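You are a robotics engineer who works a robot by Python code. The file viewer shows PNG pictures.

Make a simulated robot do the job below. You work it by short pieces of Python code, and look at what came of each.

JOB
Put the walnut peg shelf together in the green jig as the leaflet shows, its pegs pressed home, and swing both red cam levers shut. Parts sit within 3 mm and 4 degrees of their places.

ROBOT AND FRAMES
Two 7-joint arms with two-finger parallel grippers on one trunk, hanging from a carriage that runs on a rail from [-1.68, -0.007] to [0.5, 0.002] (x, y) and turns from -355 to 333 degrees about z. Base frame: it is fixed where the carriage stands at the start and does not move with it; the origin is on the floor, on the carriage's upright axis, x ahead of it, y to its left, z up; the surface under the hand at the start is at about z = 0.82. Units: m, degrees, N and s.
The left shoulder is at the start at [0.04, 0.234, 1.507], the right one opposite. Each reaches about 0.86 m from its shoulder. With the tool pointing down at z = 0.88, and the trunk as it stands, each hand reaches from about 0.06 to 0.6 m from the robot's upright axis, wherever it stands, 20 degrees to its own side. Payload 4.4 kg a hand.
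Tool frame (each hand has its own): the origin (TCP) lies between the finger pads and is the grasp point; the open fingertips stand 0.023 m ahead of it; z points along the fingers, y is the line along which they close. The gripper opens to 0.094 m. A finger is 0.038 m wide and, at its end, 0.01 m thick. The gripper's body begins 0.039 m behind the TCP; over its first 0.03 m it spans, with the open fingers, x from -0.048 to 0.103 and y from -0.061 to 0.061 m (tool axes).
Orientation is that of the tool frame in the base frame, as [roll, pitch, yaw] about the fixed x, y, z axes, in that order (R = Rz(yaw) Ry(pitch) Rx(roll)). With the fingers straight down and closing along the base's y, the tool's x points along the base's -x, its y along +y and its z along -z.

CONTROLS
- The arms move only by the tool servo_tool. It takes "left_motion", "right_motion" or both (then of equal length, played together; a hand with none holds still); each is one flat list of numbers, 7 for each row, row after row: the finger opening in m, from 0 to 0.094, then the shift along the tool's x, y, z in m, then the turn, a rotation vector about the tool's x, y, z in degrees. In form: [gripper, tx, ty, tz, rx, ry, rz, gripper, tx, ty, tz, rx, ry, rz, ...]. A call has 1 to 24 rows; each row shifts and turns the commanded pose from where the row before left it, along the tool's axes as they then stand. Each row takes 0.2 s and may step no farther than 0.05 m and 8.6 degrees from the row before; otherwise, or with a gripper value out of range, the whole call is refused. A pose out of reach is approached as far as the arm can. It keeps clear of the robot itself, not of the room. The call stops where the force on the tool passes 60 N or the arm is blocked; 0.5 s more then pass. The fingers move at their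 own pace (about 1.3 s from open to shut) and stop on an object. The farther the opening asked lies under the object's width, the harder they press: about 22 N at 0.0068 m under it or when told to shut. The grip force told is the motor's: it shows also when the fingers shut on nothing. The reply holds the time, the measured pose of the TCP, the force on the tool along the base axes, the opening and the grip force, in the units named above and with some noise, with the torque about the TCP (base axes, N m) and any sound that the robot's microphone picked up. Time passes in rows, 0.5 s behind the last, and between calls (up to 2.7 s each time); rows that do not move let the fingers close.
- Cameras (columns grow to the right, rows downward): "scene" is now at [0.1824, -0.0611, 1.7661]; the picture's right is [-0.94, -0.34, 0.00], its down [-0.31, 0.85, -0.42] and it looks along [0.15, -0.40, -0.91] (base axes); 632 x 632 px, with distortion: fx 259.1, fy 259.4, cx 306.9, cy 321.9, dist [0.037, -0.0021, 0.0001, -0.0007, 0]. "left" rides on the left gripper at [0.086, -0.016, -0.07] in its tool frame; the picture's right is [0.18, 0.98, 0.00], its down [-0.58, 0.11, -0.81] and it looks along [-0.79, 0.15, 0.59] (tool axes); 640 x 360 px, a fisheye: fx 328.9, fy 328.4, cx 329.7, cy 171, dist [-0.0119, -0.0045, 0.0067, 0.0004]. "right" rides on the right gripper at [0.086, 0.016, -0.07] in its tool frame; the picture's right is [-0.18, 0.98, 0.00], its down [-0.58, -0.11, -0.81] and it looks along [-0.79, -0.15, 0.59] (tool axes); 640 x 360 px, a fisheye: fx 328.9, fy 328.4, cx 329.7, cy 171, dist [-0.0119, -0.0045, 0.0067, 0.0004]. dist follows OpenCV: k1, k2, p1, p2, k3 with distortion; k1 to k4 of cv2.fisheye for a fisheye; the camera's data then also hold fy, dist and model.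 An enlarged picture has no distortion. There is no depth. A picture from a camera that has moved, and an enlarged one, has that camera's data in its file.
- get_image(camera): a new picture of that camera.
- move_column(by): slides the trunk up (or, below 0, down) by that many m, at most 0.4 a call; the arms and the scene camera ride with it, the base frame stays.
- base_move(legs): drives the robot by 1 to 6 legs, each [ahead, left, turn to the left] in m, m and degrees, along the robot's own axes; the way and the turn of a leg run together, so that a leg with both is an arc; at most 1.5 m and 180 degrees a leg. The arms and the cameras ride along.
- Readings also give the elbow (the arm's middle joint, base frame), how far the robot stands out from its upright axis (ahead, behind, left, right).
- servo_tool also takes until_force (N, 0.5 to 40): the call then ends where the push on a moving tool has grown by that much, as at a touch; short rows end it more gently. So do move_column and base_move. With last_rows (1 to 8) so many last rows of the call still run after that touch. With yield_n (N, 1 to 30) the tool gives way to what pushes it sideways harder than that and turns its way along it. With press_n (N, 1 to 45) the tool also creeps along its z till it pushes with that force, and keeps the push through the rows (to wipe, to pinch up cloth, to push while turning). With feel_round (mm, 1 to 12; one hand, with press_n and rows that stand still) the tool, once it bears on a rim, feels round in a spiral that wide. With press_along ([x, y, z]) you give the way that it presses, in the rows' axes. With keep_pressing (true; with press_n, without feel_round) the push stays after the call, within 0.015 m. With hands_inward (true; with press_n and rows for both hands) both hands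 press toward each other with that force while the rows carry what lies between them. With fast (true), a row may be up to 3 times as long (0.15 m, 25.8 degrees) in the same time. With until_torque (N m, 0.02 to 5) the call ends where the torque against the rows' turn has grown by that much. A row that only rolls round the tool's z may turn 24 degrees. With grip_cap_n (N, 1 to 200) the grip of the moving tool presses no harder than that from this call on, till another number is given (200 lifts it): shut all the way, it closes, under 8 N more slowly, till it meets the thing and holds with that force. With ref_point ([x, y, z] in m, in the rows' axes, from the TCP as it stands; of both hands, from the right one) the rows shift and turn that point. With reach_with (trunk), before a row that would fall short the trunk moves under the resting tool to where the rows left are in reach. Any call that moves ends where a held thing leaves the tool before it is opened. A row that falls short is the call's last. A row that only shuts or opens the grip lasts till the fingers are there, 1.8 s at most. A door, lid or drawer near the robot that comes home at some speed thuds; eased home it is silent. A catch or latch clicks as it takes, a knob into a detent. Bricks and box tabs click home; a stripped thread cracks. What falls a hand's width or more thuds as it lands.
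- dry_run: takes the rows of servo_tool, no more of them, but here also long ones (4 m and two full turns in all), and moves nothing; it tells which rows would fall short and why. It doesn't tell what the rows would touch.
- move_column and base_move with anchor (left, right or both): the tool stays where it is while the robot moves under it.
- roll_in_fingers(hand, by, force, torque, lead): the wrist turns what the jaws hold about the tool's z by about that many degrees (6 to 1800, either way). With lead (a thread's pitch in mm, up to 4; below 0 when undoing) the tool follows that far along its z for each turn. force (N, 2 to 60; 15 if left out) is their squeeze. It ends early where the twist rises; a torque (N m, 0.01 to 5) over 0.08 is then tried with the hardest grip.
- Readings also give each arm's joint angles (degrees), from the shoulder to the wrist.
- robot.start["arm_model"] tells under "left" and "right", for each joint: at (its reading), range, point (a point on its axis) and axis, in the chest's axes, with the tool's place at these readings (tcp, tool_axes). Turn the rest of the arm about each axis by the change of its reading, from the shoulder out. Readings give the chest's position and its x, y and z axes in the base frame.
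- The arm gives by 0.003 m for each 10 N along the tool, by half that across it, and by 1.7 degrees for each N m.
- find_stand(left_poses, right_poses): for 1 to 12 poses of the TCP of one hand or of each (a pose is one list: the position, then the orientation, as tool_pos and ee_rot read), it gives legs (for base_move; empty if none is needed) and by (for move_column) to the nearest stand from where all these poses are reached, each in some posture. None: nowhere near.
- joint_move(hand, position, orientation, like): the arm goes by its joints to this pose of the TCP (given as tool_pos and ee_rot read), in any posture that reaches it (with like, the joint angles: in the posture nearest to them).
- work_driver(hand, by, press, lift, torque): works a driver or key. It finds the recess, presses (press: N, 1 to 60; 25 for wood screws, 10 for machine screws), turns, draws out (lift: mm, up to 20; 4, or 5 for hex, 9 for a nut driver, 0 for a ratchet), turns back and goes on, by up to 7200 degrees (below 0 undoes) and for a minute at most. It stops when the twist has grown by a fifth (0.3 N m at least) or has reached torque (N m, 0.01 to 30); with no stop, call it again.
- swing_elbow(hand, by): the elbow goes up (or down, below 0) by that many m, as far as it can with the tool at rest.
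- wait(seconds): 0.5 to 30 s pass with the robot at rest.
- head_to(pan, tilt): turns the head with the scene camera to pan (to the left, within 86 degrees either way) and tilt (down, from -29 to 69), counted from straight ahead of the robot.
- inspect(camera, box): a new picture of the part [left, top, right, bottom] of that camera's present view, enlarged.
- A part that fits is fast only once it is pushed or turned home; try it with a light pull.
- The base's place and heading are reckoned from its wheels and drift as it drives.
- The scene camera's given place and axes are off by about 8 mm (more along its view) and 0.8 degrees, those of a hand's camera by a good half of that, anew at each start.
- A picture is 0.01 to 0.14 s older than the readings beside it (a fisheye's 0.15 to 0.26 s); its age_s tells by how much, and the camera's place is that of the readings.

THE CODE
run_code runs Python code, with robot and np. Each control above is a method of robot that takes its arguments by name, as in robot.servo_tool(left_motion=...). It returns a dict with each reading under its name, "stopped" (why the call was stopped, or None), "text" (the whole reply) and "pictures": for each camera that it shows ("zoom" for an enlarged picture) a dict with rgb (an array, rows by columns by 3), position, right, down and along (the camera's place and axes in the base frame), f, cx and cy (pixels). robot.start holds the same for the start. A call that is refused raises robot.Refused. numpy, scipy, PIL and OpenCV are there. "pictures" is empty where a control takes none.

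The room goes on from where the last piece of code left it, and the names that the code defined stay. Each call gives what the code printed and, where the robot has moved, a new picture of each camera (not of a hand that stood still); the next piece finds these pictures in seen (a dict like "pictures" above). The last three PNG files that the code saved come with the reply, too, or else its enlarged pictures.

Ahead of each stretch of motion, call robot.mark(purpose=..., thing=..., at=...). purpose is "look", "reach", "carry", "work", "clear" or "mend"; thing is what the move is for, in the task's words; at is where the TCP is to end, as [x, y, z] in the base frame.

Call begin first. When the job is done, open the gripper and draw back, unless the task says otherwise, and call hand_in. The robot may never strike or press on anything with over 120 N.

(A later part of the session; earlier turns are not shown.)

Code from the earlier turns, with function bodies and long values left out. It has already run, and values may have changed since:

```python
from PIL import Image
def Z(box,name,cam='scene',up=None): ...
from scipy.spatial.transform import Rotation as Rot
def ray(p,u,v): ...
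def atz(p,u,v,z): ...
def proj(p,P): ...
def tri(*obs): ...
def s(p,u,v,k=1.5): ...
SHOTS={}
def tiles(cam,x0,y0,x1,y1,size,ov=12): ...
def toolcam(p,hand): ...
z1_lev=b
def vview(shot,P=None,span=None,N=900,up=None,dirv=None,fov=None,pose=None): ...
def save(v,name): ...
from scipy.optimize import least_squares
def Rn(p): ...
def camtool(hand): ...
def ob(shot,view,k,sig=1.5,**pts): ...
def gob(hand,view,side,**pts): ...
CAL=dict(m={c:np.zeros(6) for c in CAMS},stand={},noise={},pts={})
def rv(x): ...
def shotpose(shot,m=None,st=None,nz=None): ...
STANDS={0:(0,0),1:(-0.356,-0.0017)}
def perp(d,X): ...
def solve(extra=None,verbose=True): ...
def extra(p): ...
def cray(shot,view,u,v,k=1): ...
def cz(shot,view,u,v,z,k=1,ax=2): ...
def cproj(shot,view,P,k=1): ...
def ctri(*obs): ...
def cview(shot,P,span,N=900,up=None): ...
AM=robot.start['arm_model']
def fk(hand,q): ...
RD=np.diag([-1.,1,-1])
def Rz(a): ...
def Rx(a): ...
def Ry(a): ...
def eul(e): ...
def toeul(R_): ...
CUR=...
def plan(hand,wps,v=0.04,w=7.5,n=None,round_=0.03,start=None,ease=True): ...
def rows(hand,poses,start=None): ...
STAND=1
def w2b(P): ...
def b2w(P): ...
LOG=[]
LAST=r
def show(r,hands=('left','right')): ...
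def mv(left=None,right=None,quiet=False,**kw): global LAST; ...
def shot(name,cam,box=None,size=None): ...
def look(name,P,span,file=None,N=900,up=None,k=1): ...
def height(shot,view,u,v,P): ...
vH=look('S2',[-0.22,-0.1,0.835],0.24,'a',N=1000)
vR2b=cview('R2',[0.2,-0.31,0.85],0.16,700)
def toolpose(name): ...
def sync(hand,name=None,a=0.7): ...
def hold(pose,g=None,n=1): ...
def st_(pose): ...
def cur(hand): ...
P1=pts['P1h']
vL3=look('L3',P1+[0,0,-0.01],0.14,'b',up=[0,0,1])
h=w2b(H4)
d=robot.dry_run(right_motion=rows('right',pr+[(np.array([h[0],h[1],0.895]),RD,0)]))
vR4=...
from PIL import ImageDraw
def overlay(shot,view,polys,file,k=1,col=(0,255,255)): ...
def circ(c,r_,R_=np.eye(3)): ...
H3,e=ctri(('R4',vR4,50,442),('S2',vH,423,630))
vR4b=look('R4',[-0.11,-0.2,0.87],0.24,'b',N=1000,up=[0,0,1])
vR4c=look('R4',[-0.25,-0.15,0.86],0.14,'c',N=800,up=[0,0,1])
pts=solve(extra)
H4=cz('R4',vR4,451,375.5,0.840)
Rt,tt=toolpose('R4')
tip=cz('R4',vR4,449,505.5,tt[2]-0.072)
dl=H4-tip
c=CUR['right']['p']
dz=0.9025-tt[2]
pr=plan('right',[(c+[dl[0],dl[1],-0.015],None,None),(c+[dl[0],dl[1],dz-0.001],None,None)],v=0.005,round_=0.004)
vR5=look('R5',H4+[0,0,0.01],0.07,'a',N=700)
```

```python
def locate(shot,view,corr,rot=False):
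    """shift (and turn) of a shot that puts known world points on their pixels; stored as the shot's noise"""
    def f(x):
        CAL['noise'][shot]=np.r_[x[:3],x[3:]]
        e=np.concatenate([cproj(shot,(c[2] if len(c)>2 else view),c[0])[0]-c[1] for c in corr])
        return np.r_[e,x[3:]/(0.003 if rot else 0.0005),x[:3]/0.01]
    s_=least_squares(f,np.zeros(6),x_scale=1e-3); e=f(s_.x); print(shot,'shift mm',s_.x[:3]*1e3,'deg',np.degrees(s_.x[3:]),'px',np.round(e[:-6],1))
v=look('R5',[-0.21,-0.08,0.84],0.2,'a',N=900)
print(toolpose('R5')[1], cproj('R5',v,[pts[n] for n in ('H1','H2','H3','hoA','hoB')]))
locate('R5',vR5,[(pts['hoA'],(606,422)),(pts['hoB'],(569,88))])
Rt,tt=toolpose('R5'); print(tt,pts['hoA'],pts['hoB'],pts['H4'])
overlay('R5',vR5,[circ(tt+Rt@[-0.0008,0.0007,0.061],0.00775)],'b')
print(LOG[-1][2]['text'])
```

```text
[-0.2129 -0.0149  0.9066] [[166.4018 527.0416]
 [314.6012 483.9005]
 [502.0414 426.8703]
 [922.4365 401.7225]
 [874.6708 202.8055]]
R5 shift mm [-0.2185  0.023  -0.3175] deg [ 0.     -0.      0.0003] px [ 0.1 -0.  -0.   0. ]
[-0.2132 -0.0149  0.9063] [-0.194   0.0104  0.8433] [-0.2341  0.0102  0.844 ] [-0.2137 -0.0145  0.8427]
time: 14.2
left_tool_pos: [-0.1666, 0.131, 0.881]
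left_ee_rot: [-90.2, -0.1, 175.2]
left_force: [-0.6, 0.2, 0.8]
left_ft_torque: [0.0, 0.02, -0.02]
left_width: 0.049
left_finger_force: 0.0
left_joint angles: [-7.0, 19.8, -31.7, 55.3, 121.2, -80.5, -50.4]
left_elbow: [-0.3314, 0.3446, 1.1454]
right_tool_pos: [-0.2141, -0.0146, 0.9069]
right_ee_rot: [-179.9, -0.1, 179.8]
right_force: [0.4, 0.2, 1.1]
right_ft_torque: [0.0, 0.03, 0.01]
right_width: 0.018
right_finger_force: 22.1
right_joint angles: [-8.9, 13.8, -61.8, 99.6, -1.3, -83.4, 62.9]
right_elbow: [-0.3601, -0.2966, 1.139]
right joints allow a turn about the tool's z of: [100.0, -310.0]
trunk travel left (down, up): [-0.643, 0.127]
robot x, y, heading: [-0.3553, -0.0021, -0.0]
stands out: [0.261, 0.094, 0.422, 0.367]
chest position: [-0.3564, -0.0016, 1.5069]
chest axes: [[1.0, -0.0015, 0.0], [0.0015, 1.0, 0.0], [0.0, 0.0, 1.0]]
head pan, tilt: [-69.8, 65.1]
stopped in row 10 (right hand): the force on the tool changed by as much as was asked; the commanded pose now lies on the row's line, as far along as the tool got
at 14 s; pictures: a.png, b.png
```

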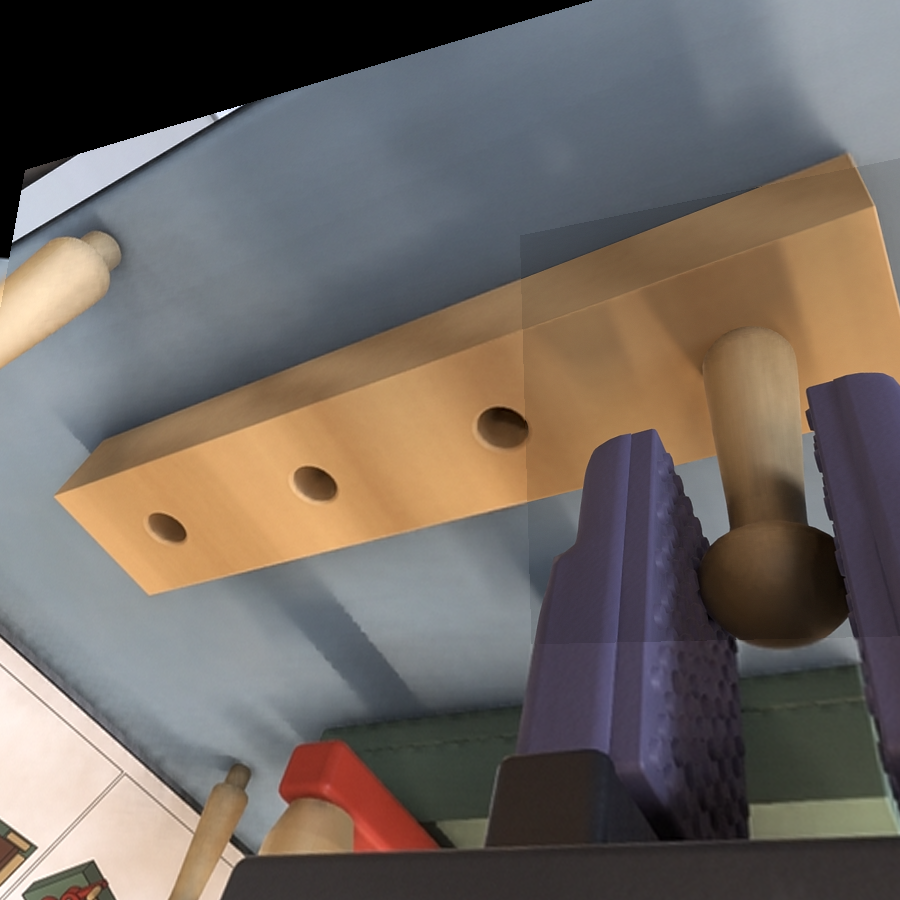

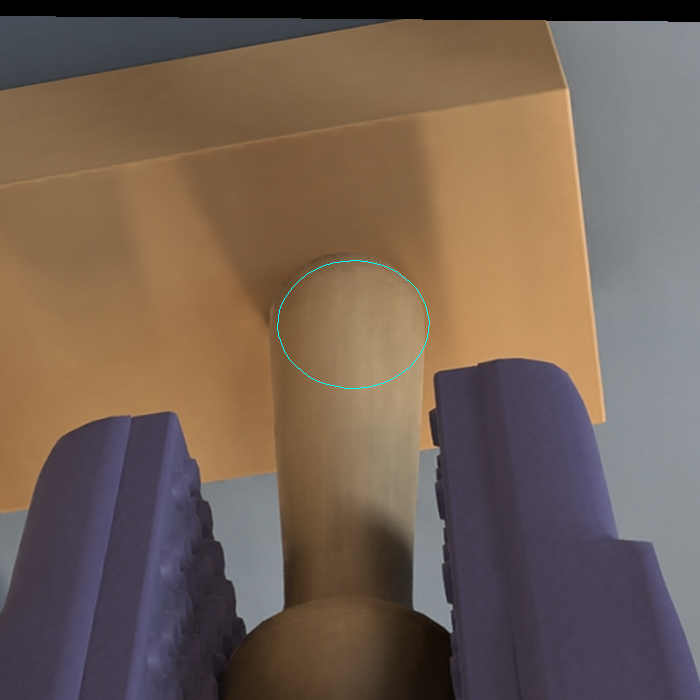

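```python
RP=Rz(90)@RD   # camera to -y, closing along x
print(RP)
c=cur('right')
pr=hold(c,0.04,1)
pr+=plan('right',[(c[0]+[0,0,0.085],RD,0.04),([-0.12,-0.13,1.05],Rz(45)@RD,None),([-0.01,-0.255,1.05],RP,0.045)],start=st_(pr[-1]),round_=0.04)
d=robot.dry_run(right_motion=rows('right',pr)); print(len(pr),d['text'])
if d['text']=='every row is in reach':
    robot.mark(purpose='clear',thing='peg in the peg holder',at=[-0.01,-0.255,1.05])
    r=mv(right=pr)
    shot('S5','scene',(150,330,370,500))
    v=look('S5',[-0.2,-0.08,0.86],0.25,'a',N=600)
```

```text
[[-0. -1.  0.]
 [-1.  0.  0.]
 [ 0.  0. -1.]]
17 every row is in reach
t 18.1 stopped stopped in row 16 (right hand): the arm was blocked (forearm on something outside); the commanded pose is now the measured one out [0.358, 0.094, 0.423, 0.564] chest [-0.3558, -0.0006, 1.5066] {"right joints allow a turn about the tool's z of": [250.0, -210.0], 'the right forearm leant on something, up to 18 N': '', 'stops so far': 1, 'stopped in row 16 (right hand)': 'the arm was blocked (forearm on something outside); the commanded pose is now the measured one'}
  right [-0.0539, -0.2048, 1.0494] [179.9, 0.7, -106.7] F [0.3, -0.4, 0.1] T [0.0, -0.03, 0.01] w 0.0434 0.1 q [18.7, 46.5, -61.4, 121.9, 37.9, -87.2, -9.7] el [-0.2151, -0.4893, 1.2505] | cmd [-0.0539 -0.2048  1.0494]
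at 18 s; pictures: scene, right, a.png
```

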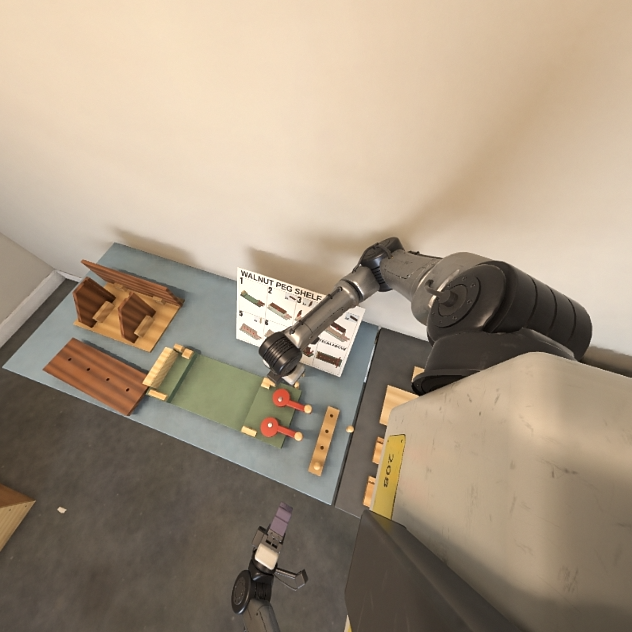

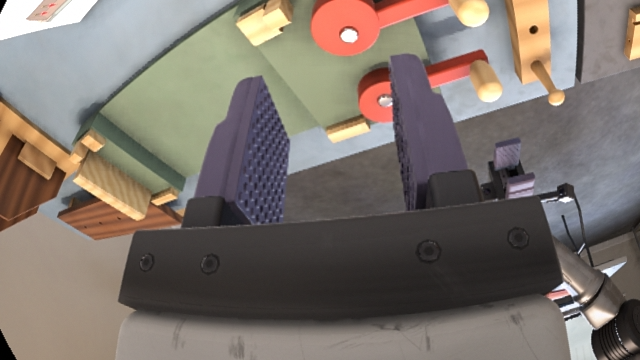

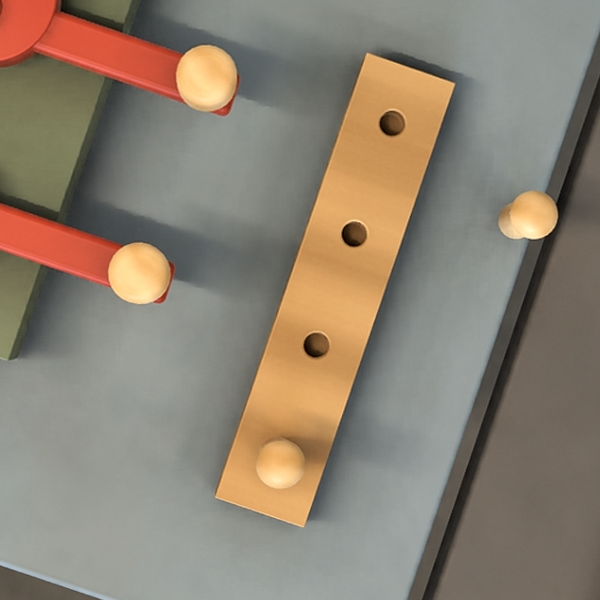

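```python
def jac(hand,q):
    a=AM[hand]; P=np.array(a['point']+[a['tcp']]); A=np.array(a['axis']); A=A/np.linalg.norm(A,axis=1)[:,None]; T=np.array(a['tool_axes']).T
    for i in range(7):
        Q=rv(A[i]*np.radians(q[i]-a['at'][i])); P[i+1:]=(P[i+1:]-P[i])@Q.T+P[i]; A[i+1:]=A[i+1:]@Q.T; T=Q@T
    return P,T,np.vstack([np.cross(A,P[7]-P[:7]).T,A.T])
def simik(hand,q,poses,chest,Wt=np.ones(7),bias=None,Rc=np.eye(3)):
    q=np.array(q,float); out=[]
    for p,R_,g in poses:
        for it in range(4):
            P,T,J=jac(hand,q); e=np.r_[Rc.T@(p-chest)-P[7],Rot.from_matrix(Rc.T@R_@T.T).as_rotvec()]
            Jp=(J*Wt).T@np.linalg.inv((J*Wt)@J.T+1e-6*np.eye(6)); dq=Jp@e
            if bias is not None and it==0: dq+=(np.eye(7)-Jp@J)@bias(q)
            q+=np.degrees(dq)
        out.append((q.copy(),Rc@jac(hand,q)[0][3]+chest))
    return out
def swivel(hand,q):
    P=jac(hand,q)[0]; u=P[5]-P[1]; u/=np.linalg.norm(u); e=P[3]-P[1]; e-=u*(e@u); sg=1 if hand=='left' else -1
    b=np.array([0,sg,0.]); b-=u*(b@u); b/=np.linalg.norm(b); a=np.cross(b,u)*sg
    return np.degrees(np.arctan2(e@b,e@a)),np.linalg.norm(e)
for a,P,b in LOG:
    for h,x in P.items():
        if not x: continue
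        if b['stopped']:
            k=int(np.argmin([np.linalg.norm(y[0]-b[h+'_tool_pos']) for y in x])); x=x[:k]+[(np.array(b[h+'_tool_pos']),eul(b[h+'_ee_rot']),0)]
        o=simik(h,a[h+'_joint angles'],x,np.array(a['chest position']))
        print(h,len(x),'start sw',np.round(swivel(h,a[h+'_joint angles']),2),'true',b[h+'_joint angles'],np.round(swivel(h,b[h+'_joint angles']),2),'\n     minnorm',np.round(o[-1][0],1),np.round(swivel(h,o[-1][0]),2),o[-1][1],b[h+'_elbow'])
```

```text
left 14 start sw [43.98  0.23] true [-7.0, 19.8, -31.7, 55.2, 121.2, -80.6, -50.5] [36.51  0.13] 
     minnorm [ -7.9  17.8 -27.1  54.7 116.7 -82.9 -49.7] [31.69  0.13] [-0.3378  0.3336  1.1458] [-0.3314, 0.3446, 1.1454]
right 14 start sw [35.85  0.29] true [25.3, 5.7, -42.9, 67.7, 21.1, -83.9, 36.5] [40.84  0.17] 
     minnorm [ 23.    2.9 -36.6  67.3  15.7 -84.9  32.2] [33.73  0.17] [-0.1461 -0.236   1.172 ] [-0.1379, -0.2502, 1.1772]
right 6 start sw [40.84  0.17] true [26.4, 2.8, -43.2, 55.6, 20.4, -74.9, 33.9] [41.17  0.13] 
     minnorm [ 26.3   3.  -43.5  55.9  20.6 -74.8  34. ] [41.48  0.14] [-0.1297 -0.2343  1.1809] [-0.1295, -0.2302, 1.1825]
right 15 start sw [41.17  0.13] true [-9.0, 14.8, -62.0, 106.0, -1.1, -88.9, 63.1] [59.11  0.26] 
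     minnorm [ -9.5  14.6 -61.6 106.   -1.6 -88.8  62.6] [58.64  0.26] [-0.3628 -0.3035  1.1403] [-0.3612, -0.3038, 1.1372]
right 8 start sw [59.11  0.26] true [-8.9, 13.8, -61.8, 99.6, -1.3, -83.4, 62.9] [59.19  0.25] 
     minnorm [ -8.7  14.  -62.1  99.5  -1.2 -83.3  63.3] [59.55  0.24] [-0.3577 -0.2995  1.1389] [-0.3601, -0.2966, 1.139]
right 14 start sw [59.19  0.25] true [18.7, 46.5, -61.4, 121.9, 37.9, -87.2, -9.7] [70.7   0.29] 
     minnorm [ 18.8  46.8 -61.9 122.1  37.8 -86.9  -9.2] [71.1   0.29] [-0.2131 -0.4899  1.25  ] [-0.2151, -0.4893, 1.2505]
at 18 s; pictures: none, as the robot has not moved
```

```python
def swing_to(hand,q,target):
    q=np.array(q,float); P0,T0,_=jac(hand,q)
    for i in range(400):
        P,T,J=jac(hand,q); n=np.linalg.svd(J)[2][-1]; s0=swivel(hand,q)[0]
        if abs(s0-target)<0.3: break
        ds=(swivel(hand,q+0.1*n)[0]-s0)/0.1
        q+=n*np.clip((target-s0)/ds,-2,2); q=simik(hand,q,[(P0[7],T0,0)],np.zeros(3))[0][0]
    return q
def predict(hand,poses,q=None,chest=None,verbose=True,Rc=None):
    q=LAST[hand+'_joint angles'] if q is None else q; chest=np.array(LAST['chest position'] if chest is None else chest)
    Rc=np.array(LAST['chest axes']).T if Rc is None else Rc
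    o=simik(hand,q,poses,chest,Rc=Rc); Q=np.array([x[0] for x in o]); E=np.array([x[1] for x in o]); rg=np.array(AM[hand]['range'])
    mg=np.minimum(Q-rg[:,0],rg[:,1]-Q).min(0)
    if verbose: print(hand,'elbow ymin %.3f zmin %.3f'%(E[:,1].min(),E[:,2].min()),'end',E[-1],'q',np.round(Q[-1]),'margin',np.round(mg),'sw %.0f'%swivel(hand,Q[-1])[0])
    return Q,E,mg
_mv=mv
def mv(left=None,right=None,quiet=False,**kw):
    a={}; n=max(len(x) for x in (left,right) if x)
    for h,x in (('left',left),('right',right)):
        if x:
            Q,E,mg=predict(h,x,verbose=False)
            assert E[:,1].min()>-0.425,('elbow near wall',E[:,1].min())
            a[h+'_motion']=rows(h,list(x)+[x[-1]]*(n-len(x)))
    d=robot.dry_run(**a); assert d['text']=='every row is in reach',d['text']
    return _mv(left,right,quiet,**kw)
ch=np.array(LAST['chest position'])
pr=plan('right',[([-0.01,-0.255,1.04],RP,0.045)])
for sw in (15,25,35,45):
    q=swing_to('right',LAST['right_joint angles'],sw); print(sw,np.round(q),jac('right',q)[0][3]+ch); predict('right',pr,q)
```

```text
15 [ -11.   10.  -12.  122.    8. -108.  -57.] [-0.3588 -0.2911  1.1376]
right elbow ymin -0.346 zmin 1.139 end [-0.3194 -0.3456  1.1473] q [  -5.   18.  -11.  115.   17. -105.  -72.] margin [ 55.  34. 135.  23. 147.   7. 100.] sw 21
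25 [  -9.   18.  -19.  122.   15. -106.  -47.] [-0.3437 -0.3381  1.1464]
right elbow ymin -0.388 zmin 1.149 end [-0.3063 -0.3877  1.1632] q [  -3.   26.  -18.  115.   24. -102.  -64.] margin [ 58.  42. 129.  23. 140.   9. 108.] sw 31
35 [  -6.   25.  -26.  122.   21. -104.  -38.] [-0.3228 -0.3814  1.1607]
right elbow ymin -0.425 zmin 1.164 end [-0.2886 -0.4252  1.1835] q [ -0.  33. -26. 115.  29. -98. -56.] margin [ 61.  50. 121.  23. 135.  12. 116.] sw 41
45 [  -1.   32.  -34.  122.   27. -100.  -30.] [-0.2968 -0.4197  1.18  ]
right elbow ymin -0.457 zmin 1.185 end [-0.2671 -0.457   1.2073] q [  5.  39. -34. 115.  34. -94. -49.] margin [ 65.  57. 113.  23. 130.  16. 123.] sw 50
at 18 s; pictures: none, as the robot has not moved
```

```python
robot.mark(purpose='mend',thing='right elbow off the wall',at=list(map(float,CUR['right']['p'])))
r=robot.swing_elbow(hand='right',by=-0.11); LAST=r; show(r,['right']); print(swivel('right',r['right_joint angles']))
CUR['right']['p']=(CUR['right']['p']+np.array(r['right_tool_pos']))/2
pr=plan('right',[([-0.008,-0.255,1.02],RP,0.045)],v=0.03)
Q,E,mg=predict('right',pr)
```

```text
t 19.9 stopped None out [0.358, 0.094, 0.421, 0.391] chest [-0.3567, -0.0018, 1.5068] {'the right forearm leant on something, up to 12 N': '', 'stops so far': 1}
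  right [-0.0528, -0.2056, 1.049] [179.9, 0.6, -106.8] F [0.3, 0.3, 0.8] T [-0.01, 0.02, 0.0] w 0.0434 0.1 q [-10.0, 15.0, -16.4, 121.9, 12.4, -107.2, -50.3] el [-0.3519, -0.3238, 1.141] | cmd [-0.0539 -0.2048  1.0494]
(np.float64(21.690165176165443), np.float64(0.2877587532373125))
right elbow ymin -0.373 zmin 1.145 end [-0.3121 -0.3726  1.1568] q [  -4.   23.  -17.  111.   21. -100.  -67.] margin [ 57.  39. 130.  24. 143.   9. 105.] sw 28
at 20 s; pictures: scene
```

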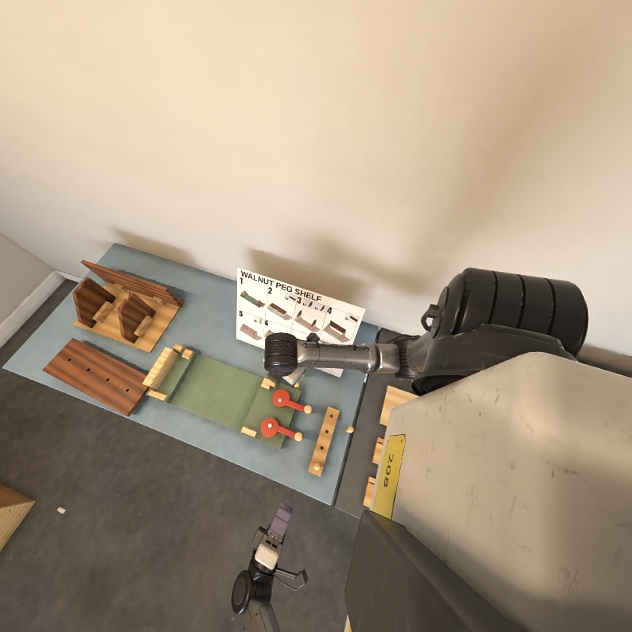

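```python
def drive(dx):
    global LAST,STAND
    c0=np.array(LAST['chest position']); A0=np.array(LAST['chest axes']).T
    r=robot.base_move(legs=[[dx,0,0]]); LAST=r
    c1=np.array(r['chest position']); A1=np.array(r['chest axes']).T
    Q=Rz(np.degrees(np.arctan2(A1[1,0],A1[0,0])-np.arctan2(A0[1,0],A0[0,0])))
    for h in CUR: CUR[h]['p']=Q@(CUR[h]['p']-c0)+c1; CUR[h]['R']=Q@CUR[h]['R']
    prev=STAND; STAND=max(STANDS)+1; STANDS[STAND]=tuple(c1[:2]); CAL['stand'][STAND]=CAL['stand'].get(prev,np.zeros(3)).copy()
    show(r); return r
robot.mark(purpose='reach',thing='back board of the peg shelf',at=[0.593,0.13,0.88])
r=drive(0.76)
```

```text
t 24.3 stopped None out [0.358, 0.094, 0.421, 0.392] chest [0.3999, 0.0025, 1.5078] {'stops so far': 1}
  left [0.5903, 0.133, 0.8799] [-90.2, -0.2, 175.3] F [-0.2, -0.4, 0.3] T [-0.03, -0.01, -0.02] w 0.049 0.1 q [-7.0, 19.7, -31.7, 55.1, 121.1, -80.5, -50.5] el [0.4216, 0.3463, 1.1466] | cmd [0.5904 0.1346 0.881 ]
  right [0.7038, -0.201, 1.0499] [180.0, 0.6, -106.8] F [0.3, 0.3, 0.4] T [0.0, 0.01, -0.03] w 0.0434 0.1 q [-9.9, 15.1, -16.5, 122.0, 12.4, -107.2, -50.1] el [0.4085, -0.3235, 1.1443] | cmd [ 0.7036 -0.2004  1.0502]
at 24 s; pictures: scene, right, left
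```

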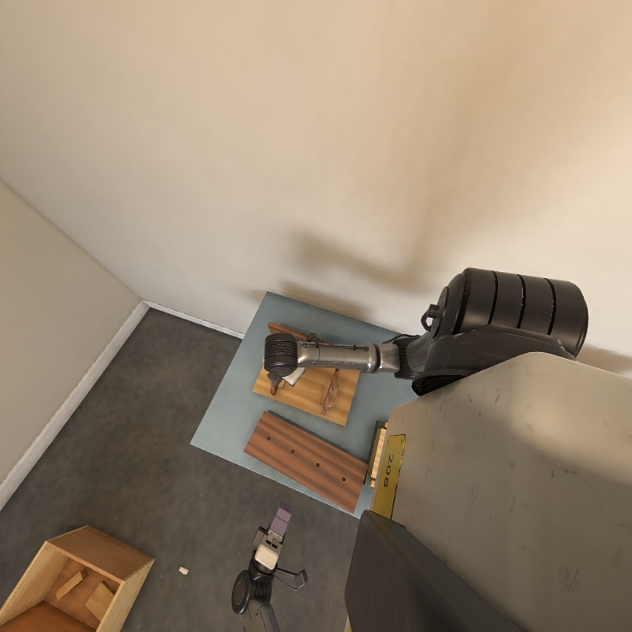

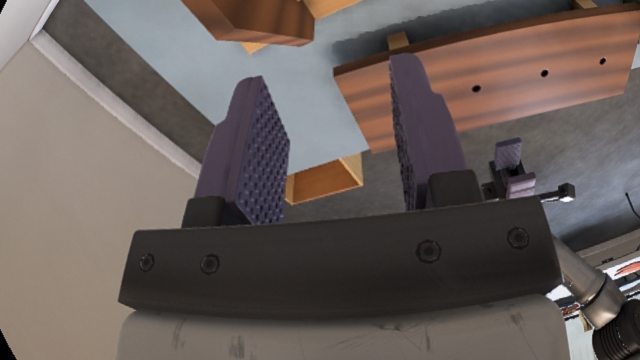

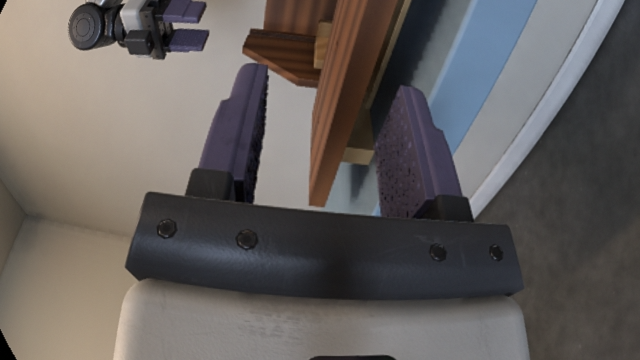

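```python
shot('S6','scene',(185,285,405,520)); shot('R6','right',(160,0,640,170),160); shot('L6','left',(220,0,560,220),120)
vS6a=look('S6',[0.57,-0.02,0.86],0.44,'a',N=1100,up=[0,-1,0],k=2)
vS6b=look('S6',[0.65,-0.26,0.88],0.42,'b',N=1100,up=[0,-1,0],k=2)
vL6=look('L6',[0.71,0.02,0.86],0.22,'c',N=1000,up=[0,0,1],k=2)
```

```text
at 24 s; pictures: a.png, b.png, c.png
```

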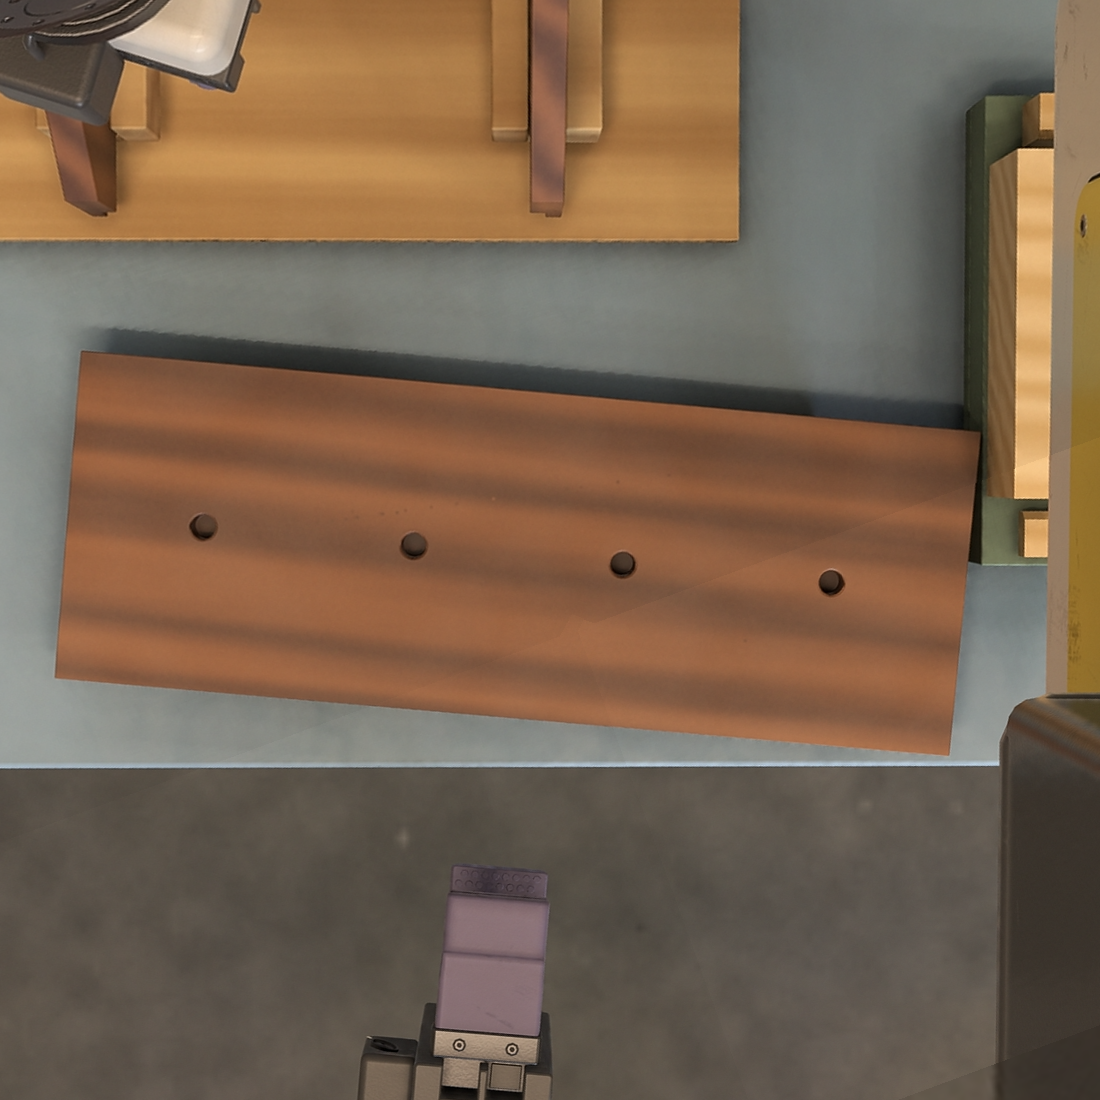

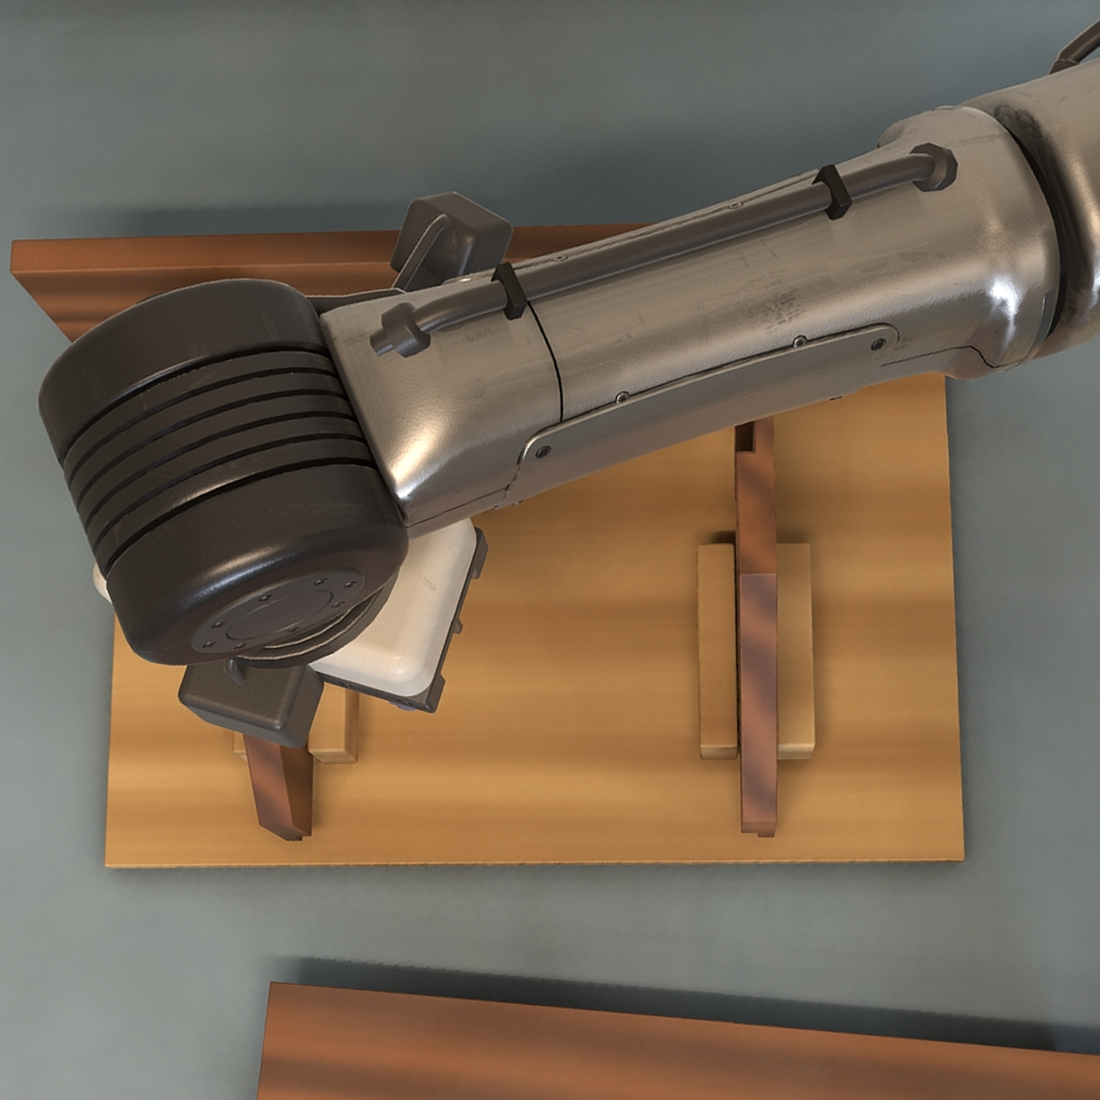

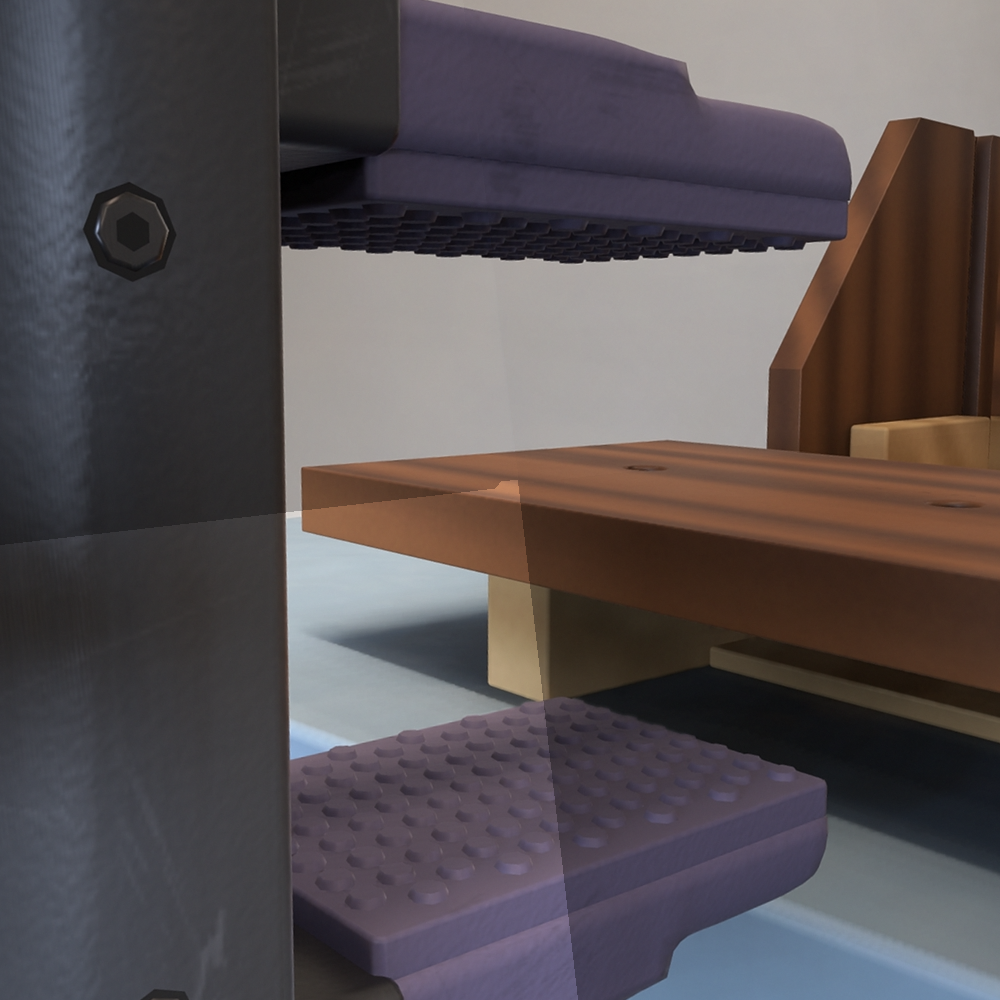

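```python
ob('S6',vS6a,1,h4=(203.5,526),h3=(413.5,545),h2=(622.5,564),h1=(831,582.5),bFR=(81,350.5),bFF=(54.5,678.5),bNF=(949.5,755),bNR=(980,432),rkNF=(739,240),fTOF=(1013,498),fTOR=(1017,148),jLF=(982,564),jLR=(985,97),rLo1=(1025,556),pL1=(1039,93))
ob('S6',vS6b,1,rkFF=(105,865),shFR=(12,240),shFF=(10,273),sNtf=(777,573),sNtf2=(740,574))
ob('L6',vL6,1,bFF=(302,467),bFR=(667,441),h4=(645,468),h3=(957,504),sFtf=(889,121),sFtf2=(920,117))
pts=solve(extra)
print({k:np.round(v*1e3,1) for k,v in CAL['noise'].items()})
for n in sorted(pts): print(n,pts[n])
print('board z',height('L6',vL6,302,467,pts['bFF']),height('L6',vL6,302,530,pts['bFF']))
print('table edge',cz('S6',vS6a,100,768,0.819),cz('S6',vS6a,900,766.5,0.819))
print('batten',cz('L6',vL6,488,684,0.82),cz('L6',vL6,545,702,0.82))
print('box',[toolpose('L6')[0].T@(cz('S6',vS6a,u,v,0.905)-toolpose('L6')[1]) for u,v in((360,1050),(415,1055),(448,893),(549,898))])
va=look('S6',[0.568,-0.16,0.85],0.07,'a',N=700,up=[0,-1,0])
vb=look('S6',[0.75,-0.16,0.85],0.07,'b',N=700,up=[0,-1,0])
vR6=look('R6',[0.62,-0.07,0.86],0.42,'c',N=1100,k=2)
```

```text
scene [-1.9507  5.192   8.749 ] [ 0.0222 -0.5317 -0.0525] sd [1.0082 1.4292 1.5099] [0.0905 0.0542 0.0492]
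left [ 0.4443  2.9492 -5.6349] [ 0.4617  0.2495 -0.0579] sd [0.3044 0.4545 0.8508] [0.0674 0.0732 0.0528]
right [-1.4106  1.9311  4.0392] [-0.2527 -0.0947  0.011 ] sd [0.2645 0.4572 0.791 ] [0.088  0.0688 0.0475]
stands {0: array([0., 0., 0.]), 1: array([ 0.001 ,  0.0001, -0.0002]), 2: array([-0.0013,  0.0006, -0.0005])} tp [0.0184 0.0474 0.0227]
rms 0.48354307332489793 0.3068908490748034
outl []
{'L0': array([ 0.4,  0.4,  0.3, -0. ,  0. ,  0.2]), 'L1': array([ 0.2, -0.2,  0.5, -0.1, -0.4, -0.4]), 'L2': array([-0.7, -0.2, -0.6,  0.1,  0.2, -0.3]), 'L6': array([-0.3, -0.2, -0.2,  0. ,  0.1, -0.1]), 'R0': array([ 0. , -0.1,  0. ,  0.2,  0.1,  0. ]), 'R1': array([-0. ,  0.2, -0.5,  0.1,  0.2, -0. ]), 'R2': array([-0.3,  0. , -0.3,  0.2,  0.2, -0.1]), 'R4': array([ 0.7,  0.1,  1.3, -0.3, -0.5,  0. ]), 'S0': array([-0., -0., -0., -0.,  0., -0.]), 'S1': array([ 0.2, -0.1,  0.1, -0. , -0.1, -0. ]), 'S2': array([-0.2,  0.1, -0.1,  0. ,  0.1,  0. ]), 'S6': array([ 0.,  0.,  0.,  0., -0., -0.])}
H1 [-0.2129 -0.1644  0.8428]
H2 [-0.2131 -0.1143  0.8431]
H3 [-0.2135 -0.0643  0.843 ]
H4 [-0.2135 -0.0142  0.8426]
P1h [ 0.1319 -0.0719  0.8966]
P3h [-0.0734 -0.2601  0.8837]
P4h [-0.2781 -0.1434  0.8827]
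bFF [0.7647 0.0323 0.8634]
bFR [ 0.7541 -0.0975  0.8629]
bNF [0.4072 0.0624 0.8634]
bNFl [0.4075 0.0626 0.848 ]
bR1 [ 0.0422 -0.1984  0.8691]
fBIF [ 0.3666 -0.0419  0.8608]
fBIR [ 0.3676 -0.1731  0.8604]
fTOF [ 0.3929 -0.0415  0.9093]
fTOR [ 0.3934 -0.1732  0.9096]
h1 [ 0.4556 -0.0066  0.863 ]
h2 [ 0.539  -0.0138  0.8631]
h3 [ 0.6222 -0.0209  0.8633]
h4 [ 0.7059 -0.0281  0.8632]
hoA [-0.1938  0.0107  0.8432]
hoB [-0.2339  0.0105  0.8438]
hoC [-0.193  -0.1889  0.8429]
hoD [-0.2328 -0.1889  0.8432]
jLF [ 0.3938 -0.0138  0.8599]
jLFi [ 0.3147 -0.0147  0.8597]
jLFib [ 0.3139 -0.0149  0.8343]
jLR [ 0.3954 -0.2002  0.8598]
jLRi [ 0.3159 -0.201   0.8609]
jRF [-0.0944 -0.0163  0.8593]
jRFi [ 0.0445 -0.0158  0.8594]
lfA [ 0.216  -0.3053  0.8261]
lfb1 [ 0.1075 -0.3074  0.8316]
lfb2 [ 0.0065 -0.3073  0.8283]
lfb3 [-0.094  -0.3059  0.83  ]
lfc [ 0.2065 -0.3081  0.8317]
lfl [ 0.2061 -0.374   0.9442]
lfx1 [ 0.1069 -0.3735  0.9439]
lfx2 [ 0.0058 -0.3723  0.9436]
pL1 [ 0.3807 -0.197   0.8893]
pR1 [-0.0048 -0.1994  0.889 ]
piv1 [-0.0395 -0.1495  0.8862]
piv2 [-0.0401 -0.0674  0.8865]
rLo1 [ 0.3794 -0.0174  0.871 ]
rLo2 [ 0.3195 -0.0181  0.8715]
rRo1 [ 0.04   -0.0189  0.8706]
rRo2 [-0.0061 -0.0193  0.8705]
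rkFF [ 0.8287 -0.1448  0.8278]
rkNF [ 0.4902 -0.1461  0.8275]
rkNFb [ 0.4908 -0.1461  0.8192]
rkNR [ 0.4914 -0.3853  0.8268]
sFbf [ 0.7498 -0.1543  0.8289]
sFtf [ 0.7564 -0.2279  0.9736]
sFtf2 [ 0.7443 -0.2281  0.9738]
sFtr [ 0.758  -0.2983  0.9709]
sFtr2 [ 0.7469 -0.2987  0.9708]
sNbf [ 0.5637 -0.1555  0.829 ]
sNbr [ 0.5648 -0.2983  0.8286]
sNtf [ 0.5636 -0.2281  0.9745]
sNtf2 [ 0.5761 -0.2284  0.9744]
sNtr [ 0.566  -0.2989  0.973 ]
sNtr2 [ 0.5776 -0.2983  0.9734]
shFF [ 0.8397 -0.3476  0.957 ]
shFR [ 0.8395 -0.36    0.9575]
shNF [ 0.4819 -0.3496  0.9572]
shNFb [ 0.4821 -0.3491  0.8289]
shNR [ 0.482  -0.3615  0.9574]
board z [0.7647 0.0322 0.8634] [0.7648 0.0325 0.8477]
table edge [0.7552 0.0748 0.819 ] [0.4193 0.0734 0.819 ]
batten [0.704  0.0272 0.82  ] [0.6859 0.0281 0.82  ]
box [array([-0.048 , -0.0252, -0.0414]), array([-0.0268, -0.0251, -0.0416]), array([-0.0195, -0.0253,  0.0218]), array([ 0.0191, -0.0252,  0.0231])]
at 24 s; pictures: a.png, b.png, c.png
```

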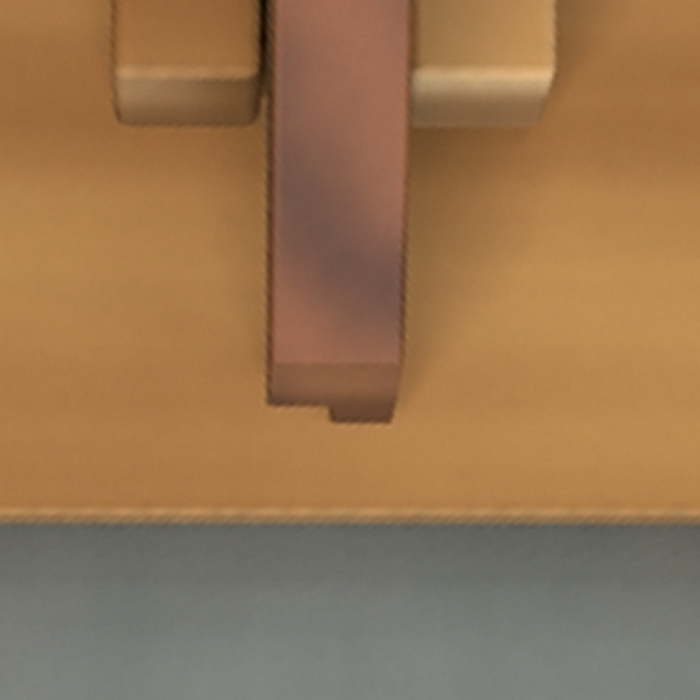

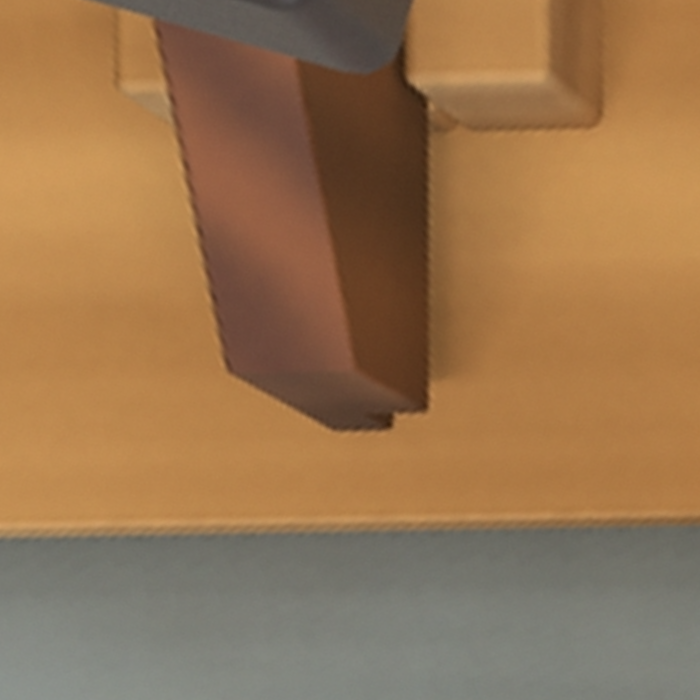

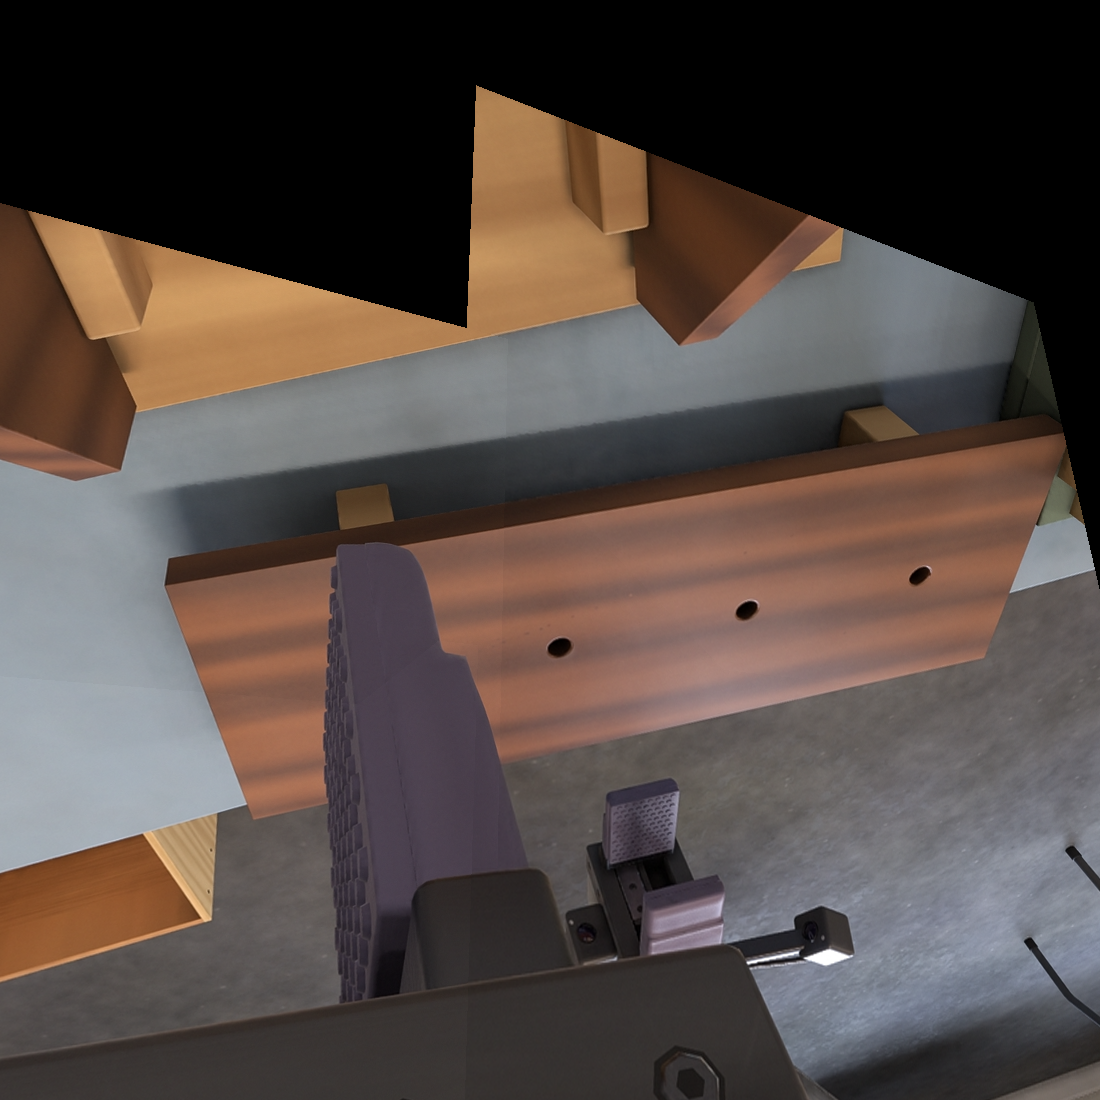

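```python
ob('R6',vR6,1,h3=(559.5,647),h2=(747,609.5),h1=(920,574.5),bFR=(164,585),bFF=(252,820),bNF=(984,658),bNR=(1063,434),rkNF=(841,261),sNk=(680,345),sFk2=(121,470),sFk=(76,481))
ob('S6',va,1,sig=3,sNk=(269,364)); ob('S6',vb,1,sig=3,sFk=(228,371),sFk2=(356,369)); ob('L6',vL6,1,sFk=(769,368),sFk2=(801,370))
pts=solve(extra)
print([ (n,pts[n]) for n in ('bNF','bFF','bFR','bNR','sNk','sFk','sFk2','sFtf','sFtf2','sFbf')])
BC=np.mean([pts[n] for n in ('bNF','bFF','bFR','bNR')],0); bd=pts['bFF']+pts['bFR']-pts['bNF']-pts['bNR']; byaw=np.degrees(np.arctan2(bd[1],bd[0])); print(BC,byaw,np.linalg.norm(bd)/2,np.linalg.norm(pts['bFF']+pts['bNF']-pts['bFR']-pts['bNR'])/2)
sync('left','L6'); sync('right','R6')
def wR(R_): return rv([0,0,-CAL['stand'][STAND][2]])@R_
nb=Rz(byaw)@[0,1,0]; gB=BC+nb*(0.065-0.006); gB[2]=0.8557
RS=wR(Rz(byaw)@Rx(-90)@RD)
gF=np.array([(pts['sFtf'][0]+pts['sFtf2'][0])/2,-0.245,0.961])
CUR['left']['g']=0.032
pl=plan('left',[(w2b(gB+nb*0.058),RS,0.032),(w2b(gB),RS,0.032)],v=0.012,round_=0.015)
pr=plan('right',[(w2b(gF+[0,0,0.055]),wR(RP),0.045),(w2b(gF),None,None)],v=0.02,round_=0.015,n=len(pl))
print(len(pl),gB,gF); predict('left',pl); predict('right',pr)
robot.mark(purpose='reach',thing='back board (left hand) and fence-end side (right hand)',at=list(map(float,w2b(gB))))
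r=mv(pl,pr)
shot('L7','left'); shot('R7','right'); shot('S7','scene')
look('L7',gB,0.11,'a',N=700,up=[0,0,1]); look('S7',gB+[0,0.03,0],0.15,'b',N=700,up=[0,-1,0]);
```

```text
scene [-1.678   5.3453  8.7126] [ 0.0276 -0.5345 -0.0468] sd [0.9393 1.3994 1.4699] [0.0891 0.0531 0.048 ]
left [ 0.5295  2.9296 -5.774 ] [ 0.4734  0.2318 -0.0544] sd [0.296  0.4417 0.7338] [0.0628 0.0718 0.0516]
right [-1.4765  1.8979  3.8891] [-0.2548 -0.0864  0.0167] sd [0.26   0.4447 0.6719] [0.0799 0.0653 0.0456]
stands {0: array([0., 0., 0.]), 1: array([ 0.001 ,  0.0002, -0.0003]), 2: array([-0.0013,  0.0006, -0.0005])} tp [0.0185 0.0475 0.0227]
rms 0.49689746174661326 0.3120522826354471
outl []
[('bNF', array([0.407 , 0.0624, 0.8634])), ('bFF', array([0.7646, 0.0323, 0.8635])), ('bFR', array([ 0.7538, -0.0975,  0.8631])), ('bNR', array([ 0.3967, -0.0661,  0.861 ])), ('sNk', array([ 0.5759, -0.1548,  0.8837])), ('sFk', array([ 0.7553, -0.1541,  0.8846])), ('sFk2', array([ 0.7429, -0.1542,  0.8842])), ('sFtf', array([ 0.756 , -0.2279,  0.9739])), ('sFtf2', array([ 0.7439, -0.2281,  0.974 ])), ('sFbf', array([ 0.7495, -0.1543,  0.8291]))]
[ 0.5805 -0.0172  0.8628] -4.922574490241987 0.3587053296206187 0.1295482398104912
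10 [0.5856 0.0416 0.8557] [ 0.75  -0.245  0.961]
left elbow ymin 0.278 zmin 1.134 end [0.4467 0.2775 1.1342] q [ -3.   9. -35.  44. 118. -77. -55.] margin [ 60.  32. 112.  42.  43.  34. 117.] sw 36
right elbow ymin -0.364 zmin 1.145 end [ 0.445  -0.3558  1.1532] q [ -4.  21. -19. 101.  18. -90. -68.] margin [ 57.  39. 128.  23. 144.   9. 104.] sw 28
t 26.7 stopped None out [0.403, 0.094, 0.352, 0.432] chest [0.4001, 0.0025, 1.5078] {"left joints allow a turn about the tool's z of": [120.0, -240.0], "right joints allow a turn about the tool's z of": [110.0, -180.0], 'stops so far': 1}
  left [0.587, 0.0412, 0.8563] [-90.2, -0.1, 175.3] F [1.3, 1.3, -0.3] T [0.0, 0.0, 0.0] w 0.0318 0.1 q [-3.4, 8.8, -33.5, 44.9, 116.9, -76.6, -54.5] el [0.446, 0.2784, 1.1336] | cmd [0.5868 0.041  0.8557]
  right [0.7522, -0.2456, 0.9606] [179.9, 0.1, -90.0] F [0.0, 0.2, 0.7] T [0.0, 0.0, -0.02] w 0.0434 0.1 q [-3.8, 20.8, -19.0, 100.9, 18.4, -90.1, -68.5] el [0.4488, -0.3574, 1.1504] | cmd [ 0.7514 -0.2454  0.961 ]
at 27 s; pictures: scene, right, left, a.png, b.png
```

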